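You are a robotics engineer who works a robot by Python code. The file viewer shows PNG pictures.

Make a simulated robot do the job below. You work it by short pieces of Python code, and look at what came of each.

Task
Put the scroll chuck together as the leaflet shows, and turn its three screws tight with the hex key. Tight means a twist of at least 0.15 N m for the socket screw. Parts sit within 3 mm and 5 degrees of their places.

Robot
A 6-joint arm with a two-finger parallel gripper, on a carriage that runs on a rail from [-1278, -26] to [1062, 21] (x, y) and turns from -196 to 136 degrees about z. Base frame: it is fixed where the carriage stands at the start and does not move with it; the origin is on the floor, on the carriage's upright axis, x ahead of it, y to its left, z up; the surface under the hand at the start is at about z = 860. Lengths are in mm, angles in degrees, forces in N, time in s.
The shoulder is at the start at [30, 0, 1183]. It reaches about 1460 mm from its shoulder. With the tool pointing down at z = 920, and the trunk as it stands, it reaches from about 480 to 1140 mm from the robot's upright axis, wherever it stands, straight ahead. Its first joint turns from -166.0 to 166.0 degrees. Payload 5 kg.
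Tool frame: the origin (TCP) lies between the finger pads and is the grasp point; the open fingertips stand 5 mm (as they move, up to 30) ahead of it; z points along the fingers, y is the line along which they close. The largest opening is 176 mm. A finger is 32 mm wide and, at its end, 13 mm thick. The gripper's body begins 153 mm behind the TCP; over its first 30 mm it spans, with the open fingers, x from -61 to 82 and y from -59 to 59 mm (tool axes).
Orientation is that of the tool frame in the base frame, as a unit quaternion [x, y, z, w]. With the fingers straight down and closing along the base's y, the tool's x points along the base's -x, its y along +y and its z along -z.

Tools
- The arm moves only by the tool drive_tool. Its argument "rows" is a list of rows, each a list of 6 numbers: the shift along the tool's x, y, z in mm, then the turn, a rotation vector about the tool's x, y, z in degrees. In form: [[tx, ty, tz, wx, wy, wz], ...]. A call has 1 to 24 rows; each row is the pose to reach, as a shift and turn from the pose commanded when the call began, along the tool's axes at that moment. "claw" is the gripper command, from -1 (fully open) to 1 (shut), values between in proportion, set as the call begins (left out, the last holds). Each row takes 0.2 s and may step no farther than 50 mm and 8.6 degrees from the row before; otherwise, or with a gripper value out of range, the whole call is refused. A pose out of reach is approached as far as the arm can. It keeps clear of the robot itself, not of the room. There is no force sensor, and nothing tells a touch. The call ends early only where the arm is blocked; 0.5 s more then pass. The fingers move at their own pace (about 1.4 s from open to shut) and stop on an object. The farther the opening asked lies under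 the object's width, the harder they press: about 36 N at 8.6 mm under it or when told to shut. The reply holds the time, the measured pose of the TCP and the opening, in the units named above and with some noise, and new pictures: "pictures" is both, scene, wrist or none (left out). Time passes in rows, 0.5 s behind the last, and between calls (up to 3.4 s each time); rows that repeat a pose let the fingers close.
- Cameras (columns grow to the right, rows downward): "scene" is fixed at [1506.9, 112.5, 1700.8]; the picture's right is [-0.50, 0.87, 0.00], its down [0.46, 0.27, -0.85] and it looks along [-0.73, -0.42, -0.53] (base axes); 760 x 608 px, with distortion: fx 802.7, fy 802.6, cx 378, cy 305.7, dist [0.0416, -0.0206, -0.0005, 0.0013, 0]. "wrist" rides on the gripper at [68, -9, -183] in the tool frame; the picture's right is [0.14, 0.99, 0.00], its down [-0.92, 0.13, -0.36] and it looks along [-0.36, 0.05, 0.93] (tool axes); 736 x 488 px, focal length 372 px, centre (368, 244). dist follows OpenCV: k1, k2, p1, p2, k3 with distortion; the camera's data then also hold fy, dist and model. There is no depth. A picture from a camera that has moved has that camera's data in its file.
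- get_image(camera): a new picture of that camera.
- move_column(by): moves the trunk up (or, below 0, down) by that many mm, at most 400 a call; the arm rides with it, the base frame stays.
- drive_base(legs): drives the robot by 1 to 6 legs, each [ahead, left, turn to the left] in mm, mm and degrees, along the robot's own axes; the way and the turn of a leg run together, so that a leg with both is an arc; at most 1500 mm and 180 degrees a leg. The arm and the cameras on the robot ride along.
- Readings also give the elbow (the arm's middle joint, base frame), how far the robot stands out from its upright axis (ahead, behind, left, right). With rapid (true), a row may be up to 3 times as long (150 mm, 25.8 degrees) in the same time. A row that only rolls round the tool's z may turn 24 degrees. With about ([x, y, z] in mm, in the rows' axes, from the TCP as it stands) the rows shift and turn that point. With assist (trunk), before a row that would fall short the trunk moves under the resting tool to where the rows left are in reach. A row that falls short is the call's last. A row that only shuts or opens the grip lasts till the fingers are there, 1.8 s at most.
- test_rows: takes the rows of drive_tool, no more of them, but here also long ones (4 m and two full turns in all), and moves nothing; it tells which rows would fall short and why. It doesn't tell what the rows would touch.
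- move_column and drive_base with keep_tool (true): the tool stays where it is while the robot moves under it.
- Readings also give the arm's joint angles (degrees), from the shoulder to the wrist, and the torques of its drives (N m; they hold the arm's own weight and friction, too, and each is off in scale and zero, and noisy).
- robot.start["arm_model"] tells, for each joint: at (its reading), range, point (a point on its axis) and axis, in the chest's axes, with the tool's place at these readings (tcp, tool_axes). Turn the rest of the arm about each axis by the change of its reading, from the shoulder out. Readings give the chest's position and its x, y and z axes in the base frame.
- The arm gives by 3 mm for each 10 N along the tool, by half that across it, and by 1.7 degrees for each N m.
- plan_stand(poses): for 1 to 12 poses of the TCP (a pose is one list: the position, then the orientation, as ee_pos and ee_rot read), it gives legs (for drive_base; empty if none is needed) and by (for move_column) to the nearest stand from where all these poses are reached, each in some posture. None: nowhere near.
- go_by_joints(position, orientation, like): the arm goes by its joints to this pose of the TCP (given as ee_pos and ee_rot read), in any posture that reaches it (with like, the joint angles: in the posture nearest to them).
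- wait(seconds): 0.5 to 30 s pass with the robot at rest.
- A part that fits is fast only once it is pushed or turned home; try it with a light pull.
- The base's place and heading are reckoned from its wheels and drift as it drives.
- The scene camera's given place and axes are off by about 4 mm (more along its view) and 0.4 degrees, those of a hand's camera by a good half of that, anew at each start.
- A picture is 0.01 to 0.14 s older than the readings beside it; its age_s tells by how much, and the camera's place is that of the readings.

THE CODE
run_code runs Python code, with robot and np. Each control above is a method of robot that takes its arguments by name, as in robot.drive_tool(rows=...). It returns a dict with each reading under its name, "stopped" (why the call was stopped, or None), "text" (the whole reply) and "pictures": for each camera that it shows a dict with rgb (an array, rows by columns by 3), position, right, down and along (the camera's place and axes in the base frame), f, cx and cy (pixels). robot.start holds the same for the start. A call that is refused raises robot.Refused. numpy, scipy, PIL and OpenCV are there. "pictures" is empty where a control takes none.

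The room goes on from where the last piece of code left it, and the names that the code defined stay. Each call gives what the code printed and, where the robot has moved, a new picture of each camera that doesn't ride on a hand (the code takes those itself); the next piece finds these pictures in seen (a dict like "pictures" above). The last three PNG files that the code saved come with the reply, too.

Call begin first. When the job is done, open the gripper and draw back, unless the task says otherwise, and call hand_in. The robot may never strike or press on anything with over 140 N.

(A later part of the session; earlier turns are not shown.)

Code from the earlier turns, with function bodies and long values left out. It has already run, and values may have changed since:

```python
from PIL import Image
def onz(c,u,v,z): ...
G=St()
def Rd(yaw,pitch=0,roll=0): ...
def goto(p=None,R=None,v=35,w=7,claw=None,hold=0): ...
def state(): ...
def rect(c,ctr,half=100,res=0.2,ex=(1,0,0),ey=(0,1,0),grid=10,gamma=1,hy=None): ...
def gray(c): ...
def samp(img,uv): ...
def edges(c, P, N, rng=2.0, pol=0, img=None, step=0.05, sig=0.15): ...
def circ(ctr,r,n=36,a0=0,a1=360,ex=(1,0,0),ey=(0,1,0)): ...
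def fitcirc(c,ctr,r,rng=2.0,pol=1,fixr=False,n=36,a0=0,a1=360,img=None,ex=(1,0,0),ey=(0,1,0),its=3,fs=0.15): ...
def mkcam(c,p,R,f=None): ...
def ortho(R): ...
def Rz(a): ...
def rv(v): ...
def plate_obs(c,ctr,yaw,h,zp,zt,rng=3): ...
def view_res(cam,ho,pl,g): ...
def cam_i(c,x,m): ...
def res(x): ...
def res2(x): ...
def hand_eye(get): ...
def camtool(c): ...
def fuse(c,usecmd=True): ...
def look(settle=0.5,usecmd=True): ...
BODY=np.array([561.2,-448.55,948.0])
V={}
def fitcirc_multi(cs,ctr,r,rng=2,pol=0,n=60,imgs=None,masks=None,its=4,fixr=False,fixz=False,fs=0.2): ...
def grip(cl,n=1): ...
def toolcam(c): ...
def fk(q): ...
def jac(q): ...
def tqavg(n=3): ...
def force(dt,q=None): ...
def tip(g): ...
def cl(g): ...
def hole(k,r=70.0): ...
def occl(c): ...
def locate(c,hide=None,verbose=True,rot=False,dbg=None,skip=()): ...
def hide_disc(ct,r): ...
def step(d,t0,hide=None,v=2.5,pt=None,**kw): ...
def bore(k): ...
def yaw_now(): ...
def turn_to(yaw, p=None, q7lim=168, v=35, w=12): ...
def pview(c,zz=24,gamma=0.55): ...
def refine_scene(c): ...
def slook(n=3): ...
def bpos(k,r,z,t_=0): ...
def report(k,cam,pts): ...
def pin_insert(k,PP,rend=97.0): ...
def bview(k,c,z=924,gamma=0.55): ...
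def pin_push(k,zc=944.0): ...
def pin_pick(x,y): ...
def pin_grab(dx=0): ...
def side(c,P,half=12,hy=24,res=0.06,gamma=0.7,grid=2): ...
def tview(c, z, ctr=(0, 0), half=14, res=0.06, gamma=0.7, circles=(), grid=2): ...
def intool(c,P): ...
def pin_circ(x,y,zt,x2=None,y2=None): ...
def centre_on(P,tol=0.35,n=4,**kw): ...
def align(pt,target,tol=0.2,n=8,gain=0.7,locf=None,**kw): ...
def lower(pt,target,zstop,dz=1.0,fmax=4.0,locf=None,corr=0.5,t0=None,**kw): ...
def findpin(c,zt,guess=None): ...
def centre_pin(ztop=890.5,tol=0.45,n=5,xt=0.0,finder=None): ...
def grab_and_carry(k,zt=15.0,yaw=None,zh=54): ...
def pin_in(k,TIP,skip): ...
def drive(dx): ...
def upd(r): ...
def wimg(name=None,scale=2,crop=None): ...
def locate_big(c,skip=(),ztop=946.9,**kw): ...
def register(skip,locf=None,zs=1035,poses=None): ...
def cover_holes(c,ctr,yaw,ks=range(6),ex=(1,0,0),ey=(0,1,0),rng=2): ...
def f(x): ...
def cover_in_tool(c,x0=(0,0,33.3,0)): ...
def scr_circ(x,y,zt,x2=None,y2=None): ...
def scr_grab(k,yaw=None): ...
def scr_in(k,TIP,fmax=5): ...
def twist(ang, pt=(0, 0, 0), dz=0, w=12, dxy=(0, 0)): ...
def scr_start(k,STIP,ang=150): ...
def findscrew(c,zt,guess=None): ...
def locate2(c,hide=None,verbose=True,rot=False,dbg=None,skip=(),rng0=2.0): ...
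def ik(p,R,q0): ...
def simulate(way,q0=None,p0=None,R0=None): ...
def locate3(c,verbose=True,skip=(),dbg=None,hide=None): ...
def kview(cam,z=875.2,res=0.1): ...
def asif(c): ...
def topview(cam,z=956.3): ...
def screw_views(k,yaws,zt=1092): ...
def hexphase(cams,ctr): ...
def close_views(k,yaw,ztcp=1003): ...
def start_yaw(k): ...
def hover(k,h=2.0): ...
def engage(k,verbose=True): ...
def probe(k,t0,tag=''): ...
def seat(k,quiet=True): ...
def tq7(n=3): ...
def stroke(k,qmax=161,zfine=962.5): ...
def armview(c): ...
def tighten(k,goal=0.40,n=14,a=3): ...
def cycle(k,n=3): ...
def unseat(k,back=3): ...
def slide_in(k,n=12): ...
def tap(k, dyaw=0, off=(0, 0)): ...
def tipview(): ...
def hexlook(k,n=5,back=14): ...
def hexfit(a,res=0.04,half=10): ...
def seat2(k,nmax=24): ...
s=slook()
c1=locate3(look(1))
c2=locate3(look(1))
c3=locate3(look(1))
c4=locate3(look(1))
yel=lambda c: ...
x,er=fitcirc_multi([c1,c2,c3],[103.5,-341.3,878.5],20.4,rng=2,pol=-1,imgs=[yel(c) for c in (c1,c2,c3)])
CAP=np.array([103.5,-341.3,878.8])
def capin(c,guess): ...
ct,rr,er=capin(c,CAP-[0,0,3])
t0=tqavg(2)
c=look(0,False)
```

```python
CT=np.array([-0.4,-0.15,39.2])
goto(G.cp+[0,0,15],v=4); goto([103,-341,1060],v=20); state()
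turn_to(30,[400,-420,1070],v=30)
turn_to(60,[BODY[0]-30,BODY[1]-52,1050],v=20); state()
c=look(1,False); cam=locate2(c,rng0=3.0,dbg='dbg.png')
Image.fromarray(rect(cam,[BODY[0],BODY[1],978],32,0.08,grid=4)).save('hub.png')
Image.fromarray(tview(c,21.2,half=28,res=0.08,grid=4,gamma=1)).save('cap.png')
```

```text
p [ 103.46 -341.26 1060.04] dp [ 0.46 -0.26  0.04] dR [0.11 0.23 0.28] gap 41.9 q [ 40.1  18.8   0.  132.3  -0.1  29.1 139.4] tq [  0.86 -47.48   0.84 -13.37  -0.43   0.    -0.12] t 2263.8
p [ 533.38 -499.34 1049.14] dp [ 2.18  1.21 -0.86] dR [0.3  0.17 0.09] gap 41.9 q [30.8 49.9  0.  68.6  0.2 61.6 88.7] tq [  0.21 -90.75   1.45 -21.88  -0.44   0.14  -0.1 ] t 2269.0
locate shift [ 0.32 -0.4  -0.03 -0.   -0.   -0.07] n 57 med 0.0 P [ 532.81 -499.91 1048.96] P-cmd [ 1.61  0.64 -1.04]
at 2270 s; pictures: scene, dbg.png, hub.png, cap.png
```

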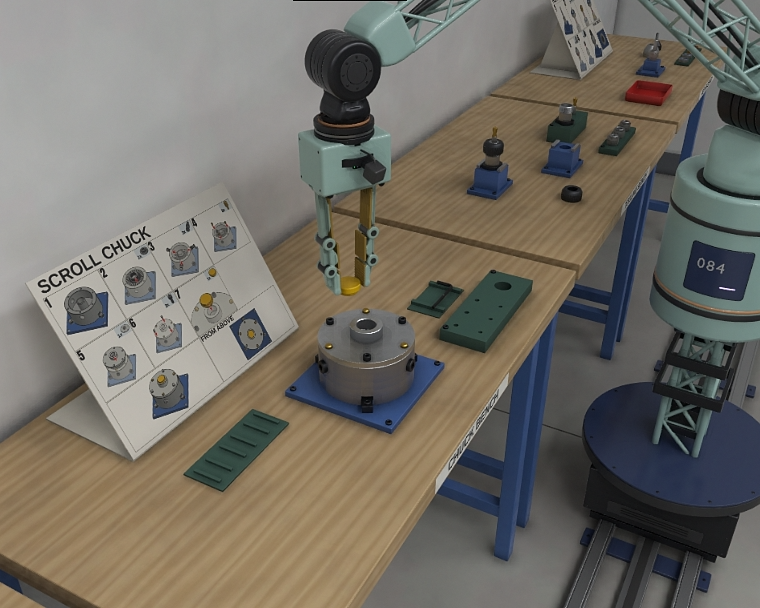

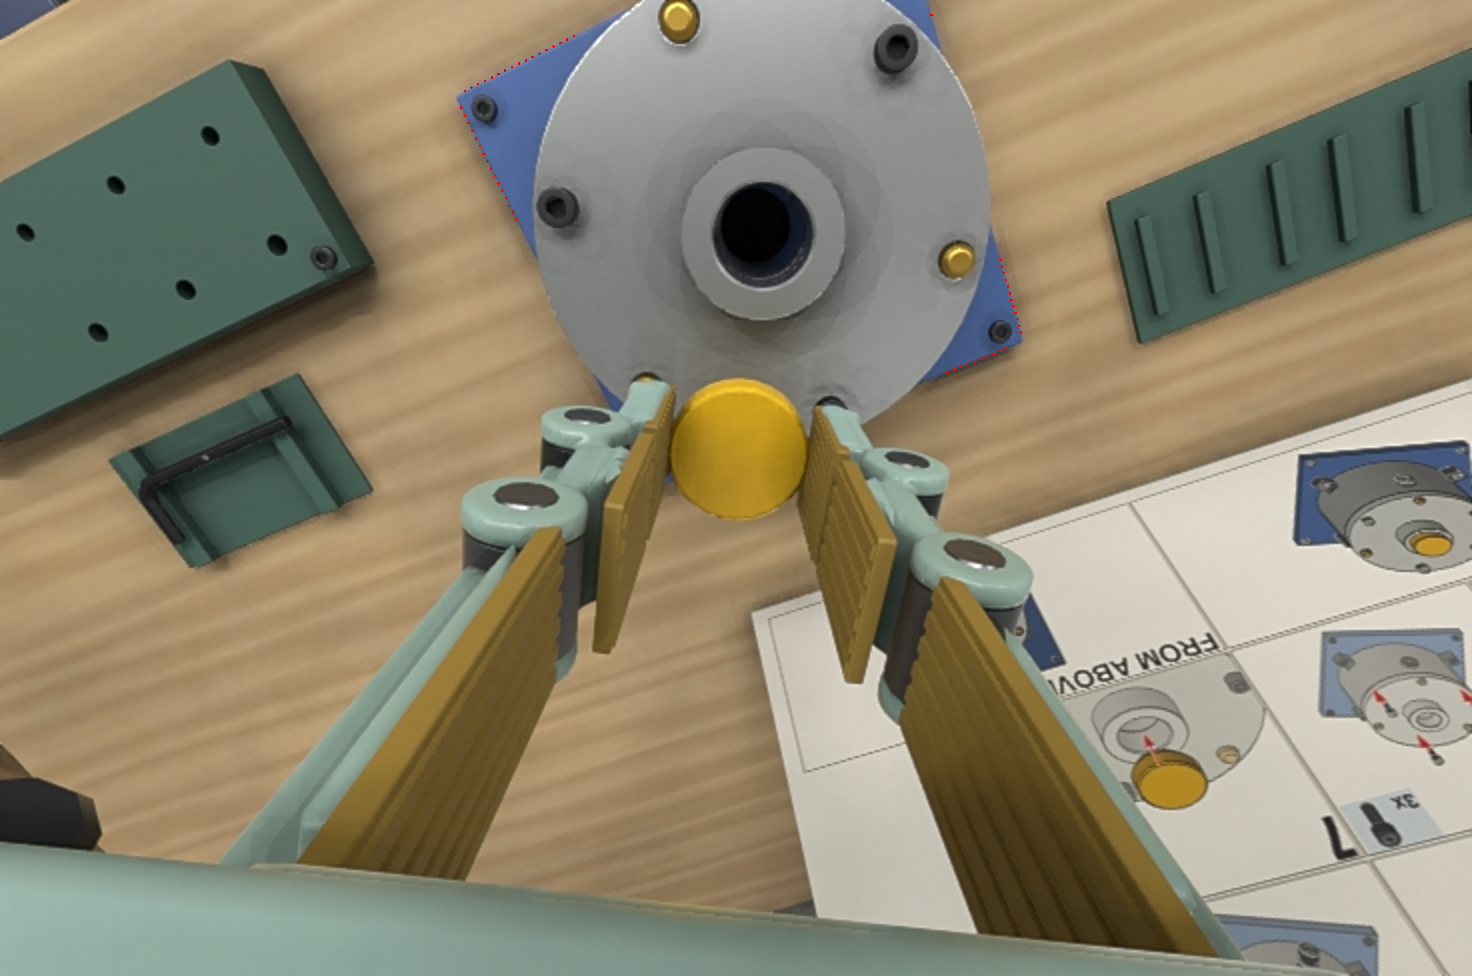

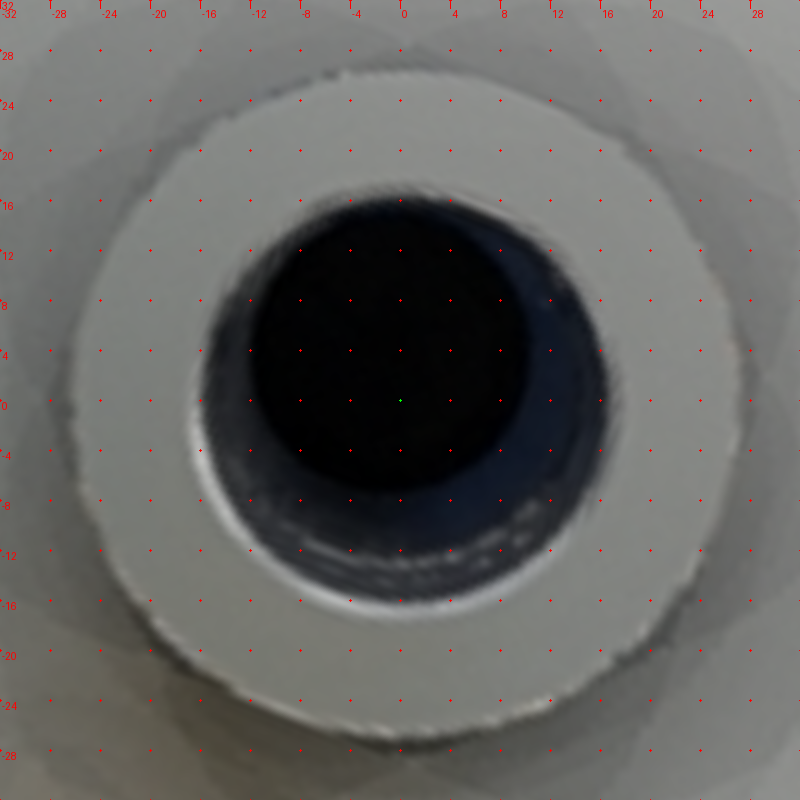

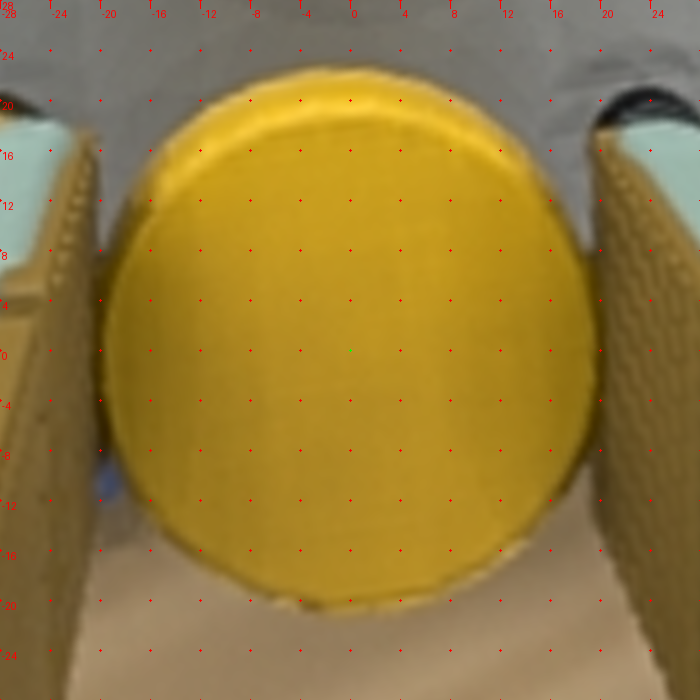

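```python
HUB=np.array([BODY[0]+0.35,BODY[1],978.0])
d=cam['P']-G.cp
goto(HUB-G.cR@CT-d+[0,0,25],v=15); goto(G.cp+[0,0,-21],v=5); state()
kw=dict(locf=locate2)
align(CT,HUB,tol=0.4,gain=0.5,n=6,**kw)
e,F=lower(CT,HUB,-9,corr=0.3,fmax=4,**kw)
Image.fromarray(G.cam['rgb'].astype(np.uint8)).save('w.png')
```

```text
p [ 560.84 -448.47 1024.14] dp [0.57 0.45 1.9 ] dR [0.26 0.02 0.09] gap 41.9 q [27.2 50.9  0.  70.   0.3 59.2 92.2] tq [  0.27 -92.76   1.31 -21.69  -0.25   0.01  -0.14] t 2273.0
 align e [-0.68  1.35  5.78]
 align e [-0.09  1.84  5.69]
 align e [-0.3  0.5  4.7]
 align e [-0.27  0.52  5.67]
 align e [-0.26  0.54  5.7 ]
 align e [-0.95 -0.77  5.64]
 e [-0.27  0.42  4.64] P-cmd [0.29 2.98 0.6 ] F [0.13 0.18 0.04] gap 41.9
 e [ 0.12 -0.45  3.61] P-cmd [0.58 2.25 0.57] F [ 0.18 -0.21 -0.66] gap 41.9
 e [ 0.01 -0.4   2.6 ] P-cmd [0.48 2.16 0.56] F [ 0.05 -0.33 -0.62] gap 41.9
 e [-0.18  0.41  1.63] P-cmd [0.37 2.84 0.59] F [ 0.04 -0.47  0.08] gap 41.9
 e [-0.36  0.37  0.55] P-cmd [0.09 2.92 0.51] F [ 0.27 -0.13 -0.38] gap 41.9
 e [ 0.05 -0.55 -1.45] P-cmd [ 0.37  2.1  -0.49] F [ 0.07 -0.16 -0.35] gap 41.9
 e [ 0.07 -0.55 -1.44] P-cmd [0.4  1.93 0.52] F [ 0.04 -0.3  -0.47] gap 41.9
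 e [-0.36  0.38 -2.75] P-cmd [0.   2.73 0.21] F [ 0.34  0.17 -0.14] gap 41.9
 e [ 0.76  0.1  -3.88] P-cmd [1.08 2.5  0.08] F [-0.51  0.3  -0.85] gap 41.9
 e [-0.08 -0.15 -3.9 ] P-cmd [0.39 2.31 1.06] F [0.34 0.56 0.18] gap 41.9
 e [ 0.03 -0.22 -5.97] P-cmd [ 0.52  2.15 -0.01] F [ 0.57  0.33 -0.57] gap 41.9
 e [ 0.05 -0.09 -7.03] P-cmd [ 0.55  2.27 -0.07] F [ 0.16  0.18 -0.34] gap 41.9
 e [ 0.01 -0.08 -7.38] P-cmd [0.47 2.28 0.57] F [1.   1.06 3.07] gap 41.9
 e [-0.15 -0.14 -7.46] P-cmd [0.24 2.23 1.5 ] F [0.47 0.9  4.9 ] gap 41.9
at 2293 s; pictures: scene, w.png
```

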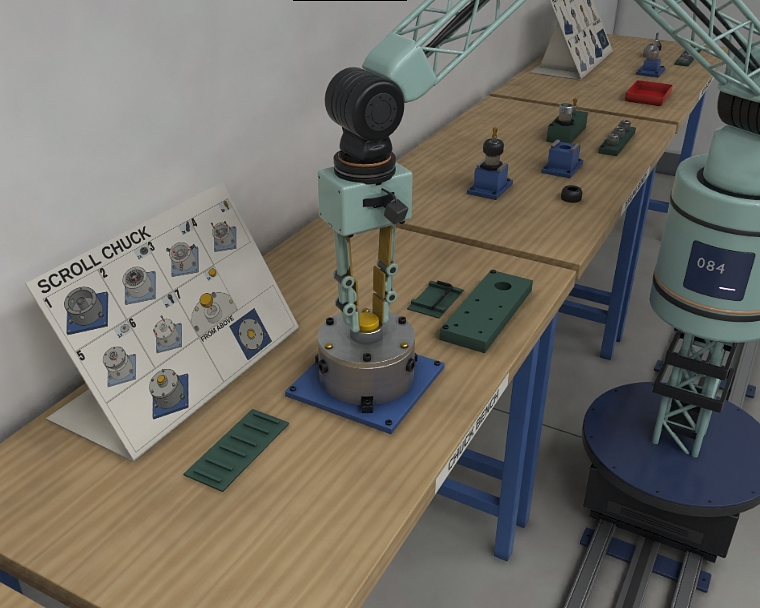

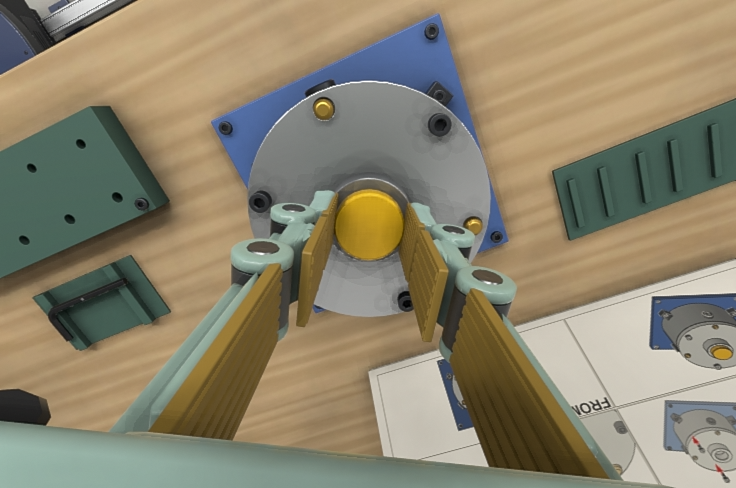

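```python
e,F=lower(CT,HUB,-11,dz=1.0,corr=0.0,fmax=20,t0=G.t0,**kw)
c=G.cam
Image.fromarray(tview(c,21.2,half=28,res=0.08,grid=4,gamma=1)).save('cap.png')
```

```text
e [-0.1  -0.16 -7.52] P-cmd [0.26 2.24 2.44] F [0.21 0.98 7.4 ] gap 41.9
 e [-0.42 -0.1  -7.51] P-cmd [-0.25  2.33  3.45] F [ 1.56  1.94 10.18] gap 41.9
 e [-0.33 -0.16 -7.56] P-cmd [-0.14  2.32  4.4 ] F [ 0.08  1.25 12.43] gap 41.9
 e [-0.25 -0.19 -7.58] P-cmd [-0.08  2.32  5.38] F [-0.72  1.16 14.58] gap 41.9
 e [ 0.29 -0.22 -7.67] P-cmd [0.4  2.3  6.29] F [ 0.22  2.59 17.18] gap 41.9
 e [ 0.24 -0.2  -7.67] P-cmd [0.36 2.3  7.29] F [-0.11  4.51 16.68] gap 41.9
 e [ 0.24 -0.2  -7.66] P-cmd [0.36 2.3  8.3 ] F [-0.45  4.96 20.72] gap 41.9
at 2299 s; pictures: scene, cap.png
```

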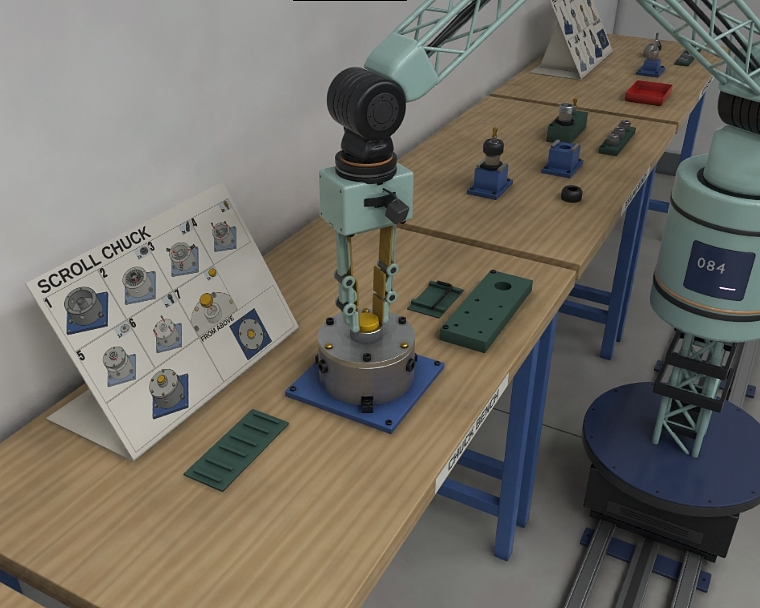

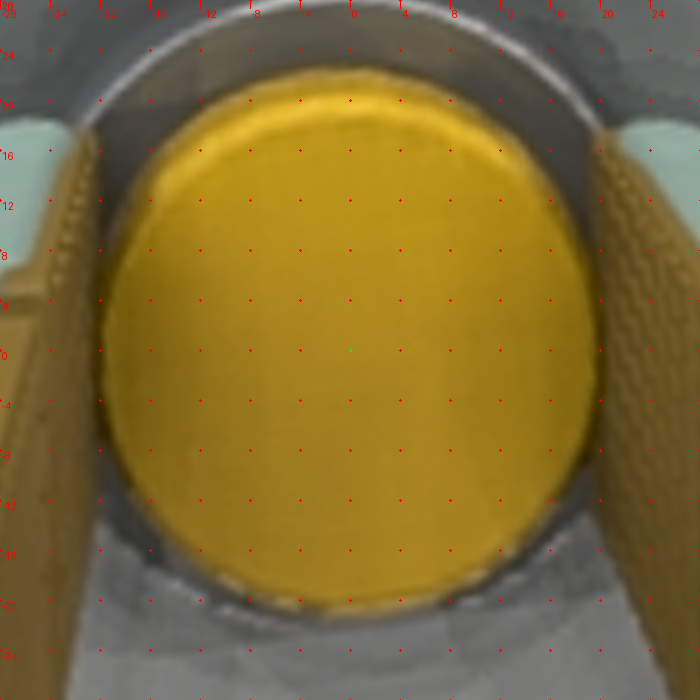

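```python
t0=G.t0
def cprobe(tag=''):
    tq=tqavg(1); c=look(0,False); cam=locate2(c,verbose=False); G.cam=cam; e=cam['P']+cam['R']@CT-HUB; F=force(tq-t0)
    print(tag,'e',e,'P-cmd',cam['P']-G.cp,'F',F,'tq7 %.2f gap %.1f'%(tq[6],G.gap)); return e,F
goto(G.cp+[0,0,6],v=2); cprobe('relax')
for i in range(6):
    goto(G.cp+[0,0,1],v=1.5); e,F=cprobe('pull')
    if F[2]<-4 or e[2]>-5.5: break
```

```text
relax e [ 0.14  0.36 -7.56] P-cmd [0.3  2.91 2.4 ] F [-1.23  3.43  4.26] tq7 -0.14 gap 41.9
pull e [ 0.14  0.36 -7.57] P-cmd [0.31 2.91 1.39] F [-1.17  3.55  4.72] tq7 -0.05 gap 41.9
pull e [ 0.14  0.38 -7.58] P-cmd [0.27 2.93 0.38] F [0.95 3.77 0.46] tq7 -0.08 gap 41.9
pull e [ 0.14  0.38 -7.57] P-cmd [ 0.26  2.93 -0.61] F [0.98 3.64 0.65] tq7 -0.08 gap 41.9
pull e [ 0.13  0.37 -7.56] P-cmd [ 0.28  2.93 -1.6 ] F [-0.42  2.86 -2.43] tq7 -0.09 gap 41.9
pull e [ 0.14  0.37 -7.56] P-cmd [ 0.3   2.93 -2.6 ] F [-0.36  2.39 -4.68] tq7 -0.12 gap 41.9
at 2305 s; pictures: scene
```

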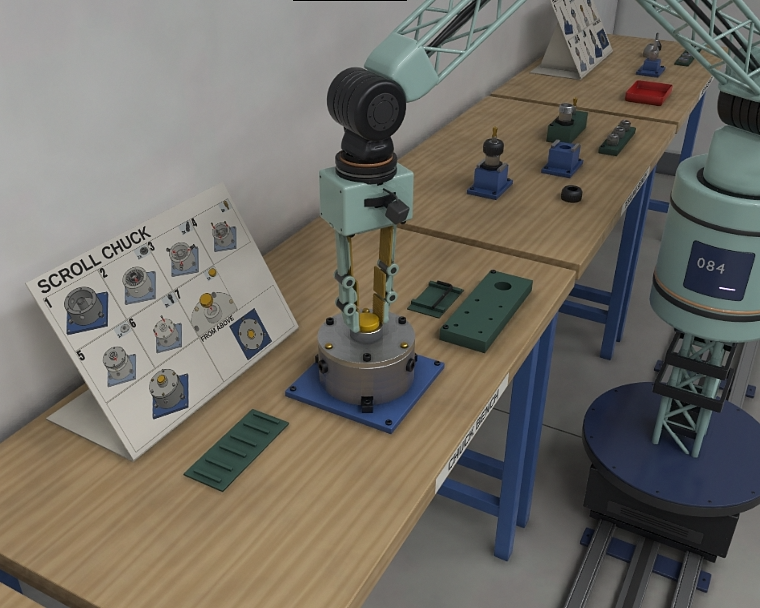

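```python
goto(G.cp+[0,0.6,-2.2],v=1.5); e,F=cprobe('neutral')
for i in range(3):
    if np.hypot(F[0],F[1])<1.2: break
    goto(G.cp+np.r_[np.clip(F[:2]*0.15,-.5,.5),0],v=1.5); e,F=cprobe('side')
for i in range(5):
    goto(G.cp+[0,0,1],v=1.5); e,F=cprobe('pull')
    if F[2]<-3.5 or e[2]>-6: break
```

```text
neutral e [ 0.13  0.37 -7.57] P-cmd [ 0.3   2.34 -0.41] F [-0.59  2.45 -2.53] tq7 -0.10 gap 41.9
side e [ 0.15  0.4  -7.59] P-cmd [ 0.4   2.08 -0.43] F [ 1.76 -1.85  0.56] tq7 -0.10 gap 41.9
side e [ 0.13  0.27 -7.6 ] P-cmd [ 0.08  2.27 -0.44] F [-1.33 -1.51  0.15] tq7 -0.08 gap 41.9
side e [ 0.09  0.27 -7.6 ] P-cmd [ 0.23  2.5  -0.44] F [-0.51 -0.85  0.21] tq7 -0.16 gap 41.9
pull e [ 0.08  0.27 -7.59] P-cmd [ 0.22  2.48 -1.43] F [-0.09 -0.1  -3.82] tq7 -0.16 gap 41.9
at 2309 s; pictures: scene
```

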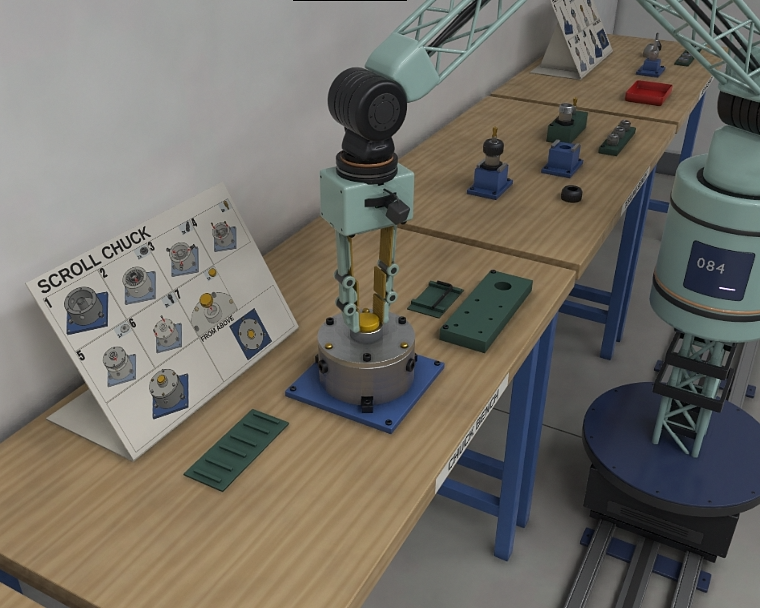

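```python
goto(G.cp+[0,0,-6],v=1.5); cprobe('press')
goto(G.cp+[0,0,4.3],v=1.5); cprobe('neutral')
grip(cl(46),3); grip(cl(80),4)
goto(G.cp+[0,0,20],v=5); goto(G.cp+[0,0,40],v=15)
turn_to(90,[BODY[0],BODY[1]-35,1065]); grip(cl(120),4)
c=locate2(look(1,False)); V['fin1']=c
Image.fromarray(rect(c,[BODY[0],BODY[1],960],105,0.25,grid=0)).save('top.png')
ss=[slook() for i in range(3)]
Image.fromarray(np.mean([side(s,[BODY[0],BODY[1],940],half=115,hy=100,res=0.25,gamma=0.8,grid=0).astype(float) for s in ss],0).astype(np.uint8)).save('side.png')
Image.fromarray(c['rgb'].astype(np.uint8)).save('w.png')
print(ik([BODY[0]-100,BODY[1],1040],Rd(180,-50),G.q))
```

```text
press e [ 0.13  0.29 -7.65] P-cmd [0.38 2.46 4.5 ] F [-4.43  1.62  9.65] tq7 -0.11 gap 41.9
neutral e [ 0.11  0.29 -7.67] P-cmd [0.36 2.5  0.19] F [-2.49 -1.12 -1.44] tq7 -0.08 gap 41.9
locate shift [-0.63  1.1  -0.94  0.01 -0.    0.02] n 131 med 0.13 P [ 561.92 -480.67 1064.27] P-cmd [ 0.72  2.88 -0.73]
(array([ 41.49,  38.03,   0.  , 118.47, -62.33, -35.19,  27.45]), np.float64(5.9117155615240335e-12))
at 2321 s; pictures: scene, top.png, side.png, w.png
```

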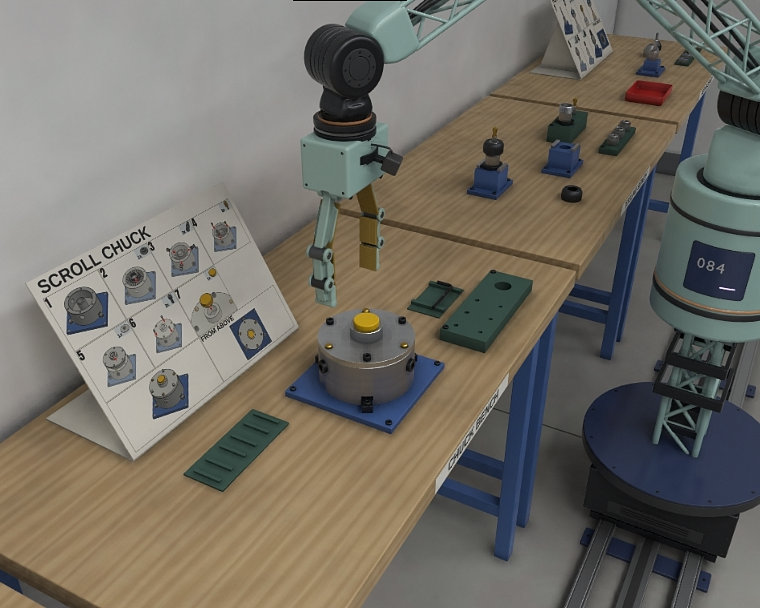

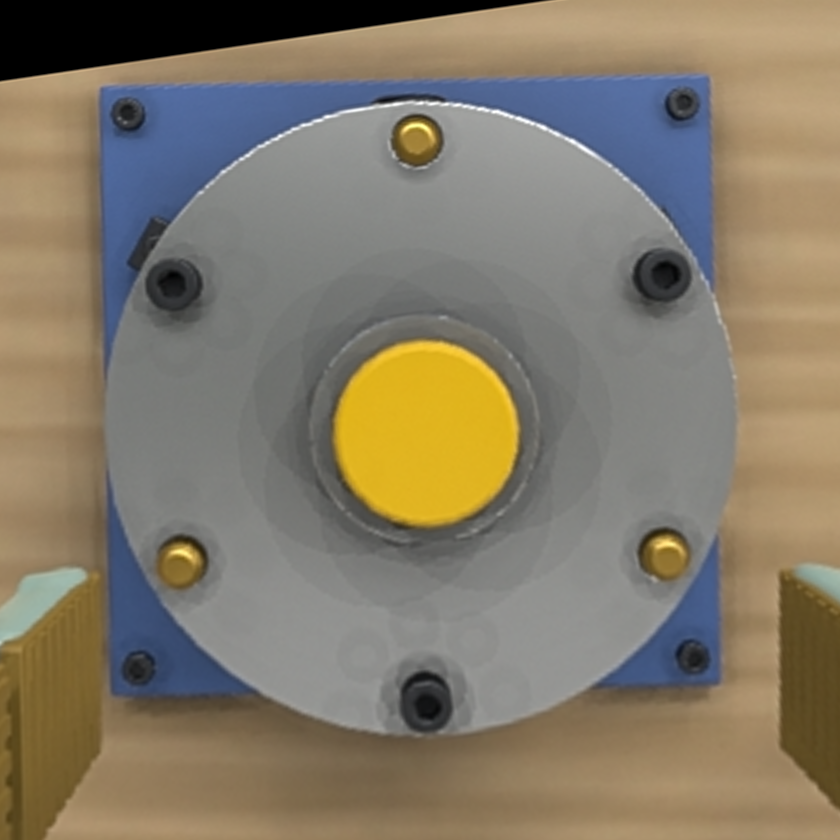

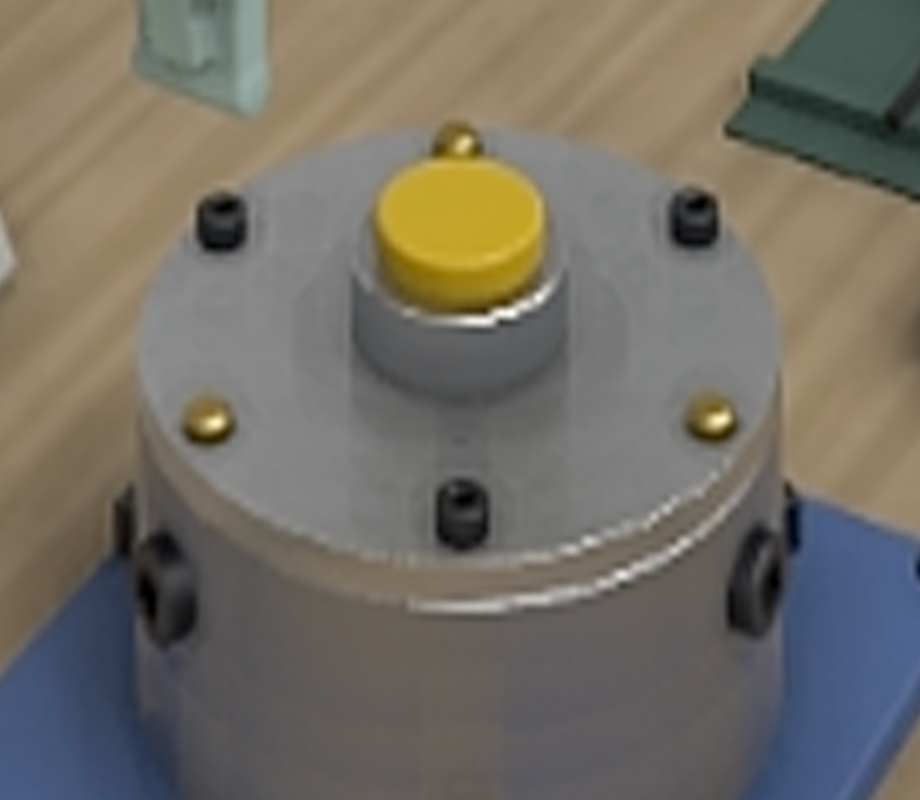

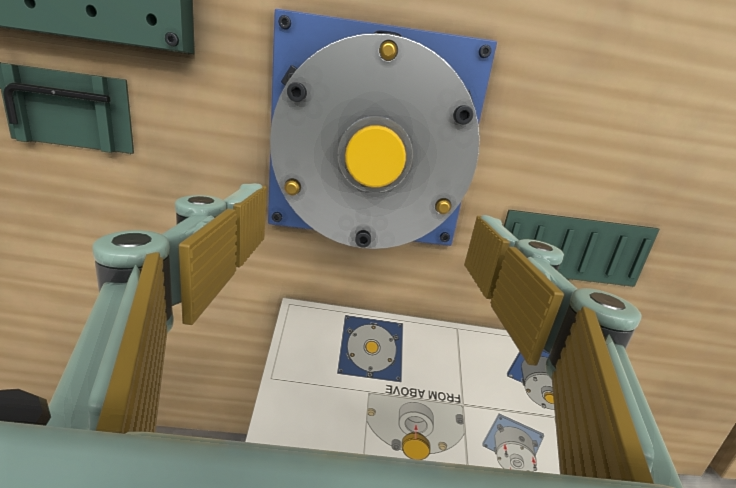

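```python
for z in (987,988.5,990):
    ct,rr,er=fitcirc(c,[BODY[0],BODY[1],z],20.5,3,-1,img=yel(c)); print(z,ct-[HUB[0],HUB[1],0],round(rr,2),round(er,2))
a=np.mean([rect(s,[HUB[0],HUB[1],988.4],30,0.08,grid=4).astype(float) for s in ss],0).astype(np.uint8)
Image.fromarray(a).save('cap.png')
goto([BODY[0]-40,-430,1170],v=20); turn_to(90,[400,-380,1200]); grip(-1,6); state()
c=look(1); Image.fromarray(c['rgb'].astype(np.uint8)).save('w.png')
Image.fromarray(robot.start['pictures']['scene']['rgb']).save('start.png')
```

```text
987 [ -0.04   0.31 987.  ] 20.66 0.06
988.5 [ -0.1    0.52 988.5 ] 20.54 0.05
990 [ -0.16   0.74 990.  ] 20.42 0.05
p [ 400.82 -377.89 1200.94] dp [0.82 2.11 0.94] dR [0.08 0.08 0.34] gap 175.6 q [28.1 28.9  0.  90.9  0.1 60.2 61.3] tq [  0.36 -69.28   1.22 -21.18  -0.41   0.03  -0.14] t 2326.6
at 2328 s; pictures: scene, cap.png, w.png, start.png
```

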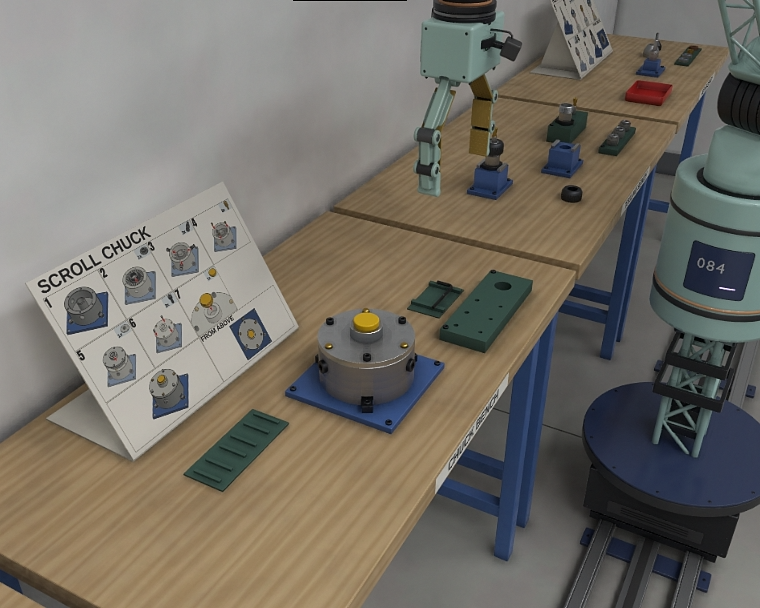

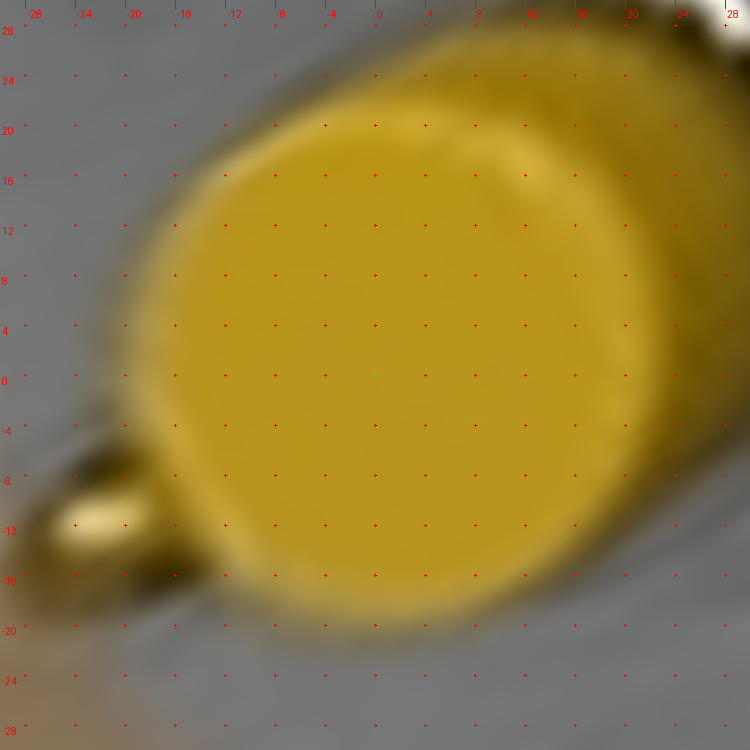

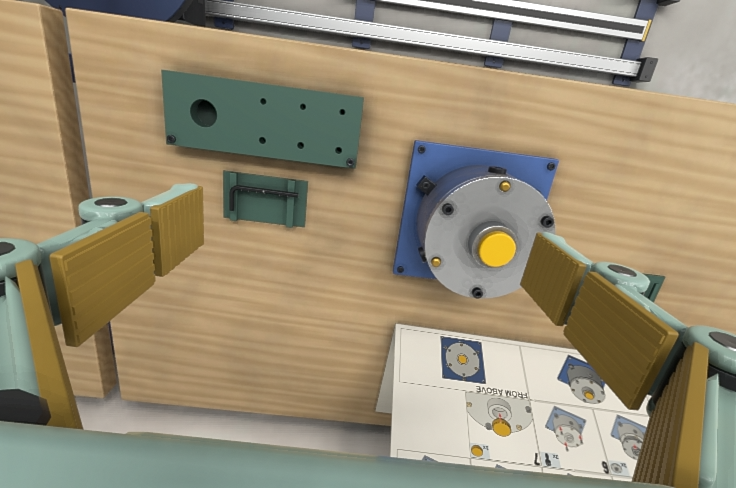

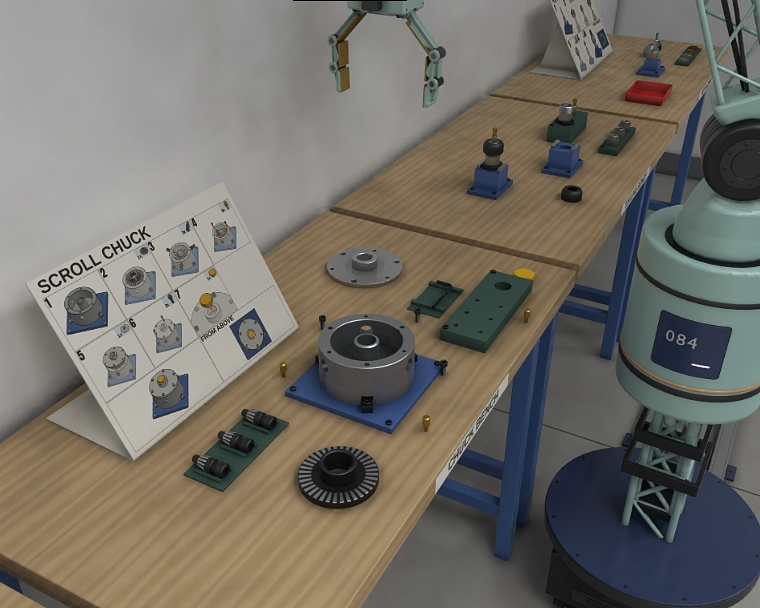

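Request:
hand_in()

```text
Handed in.
```

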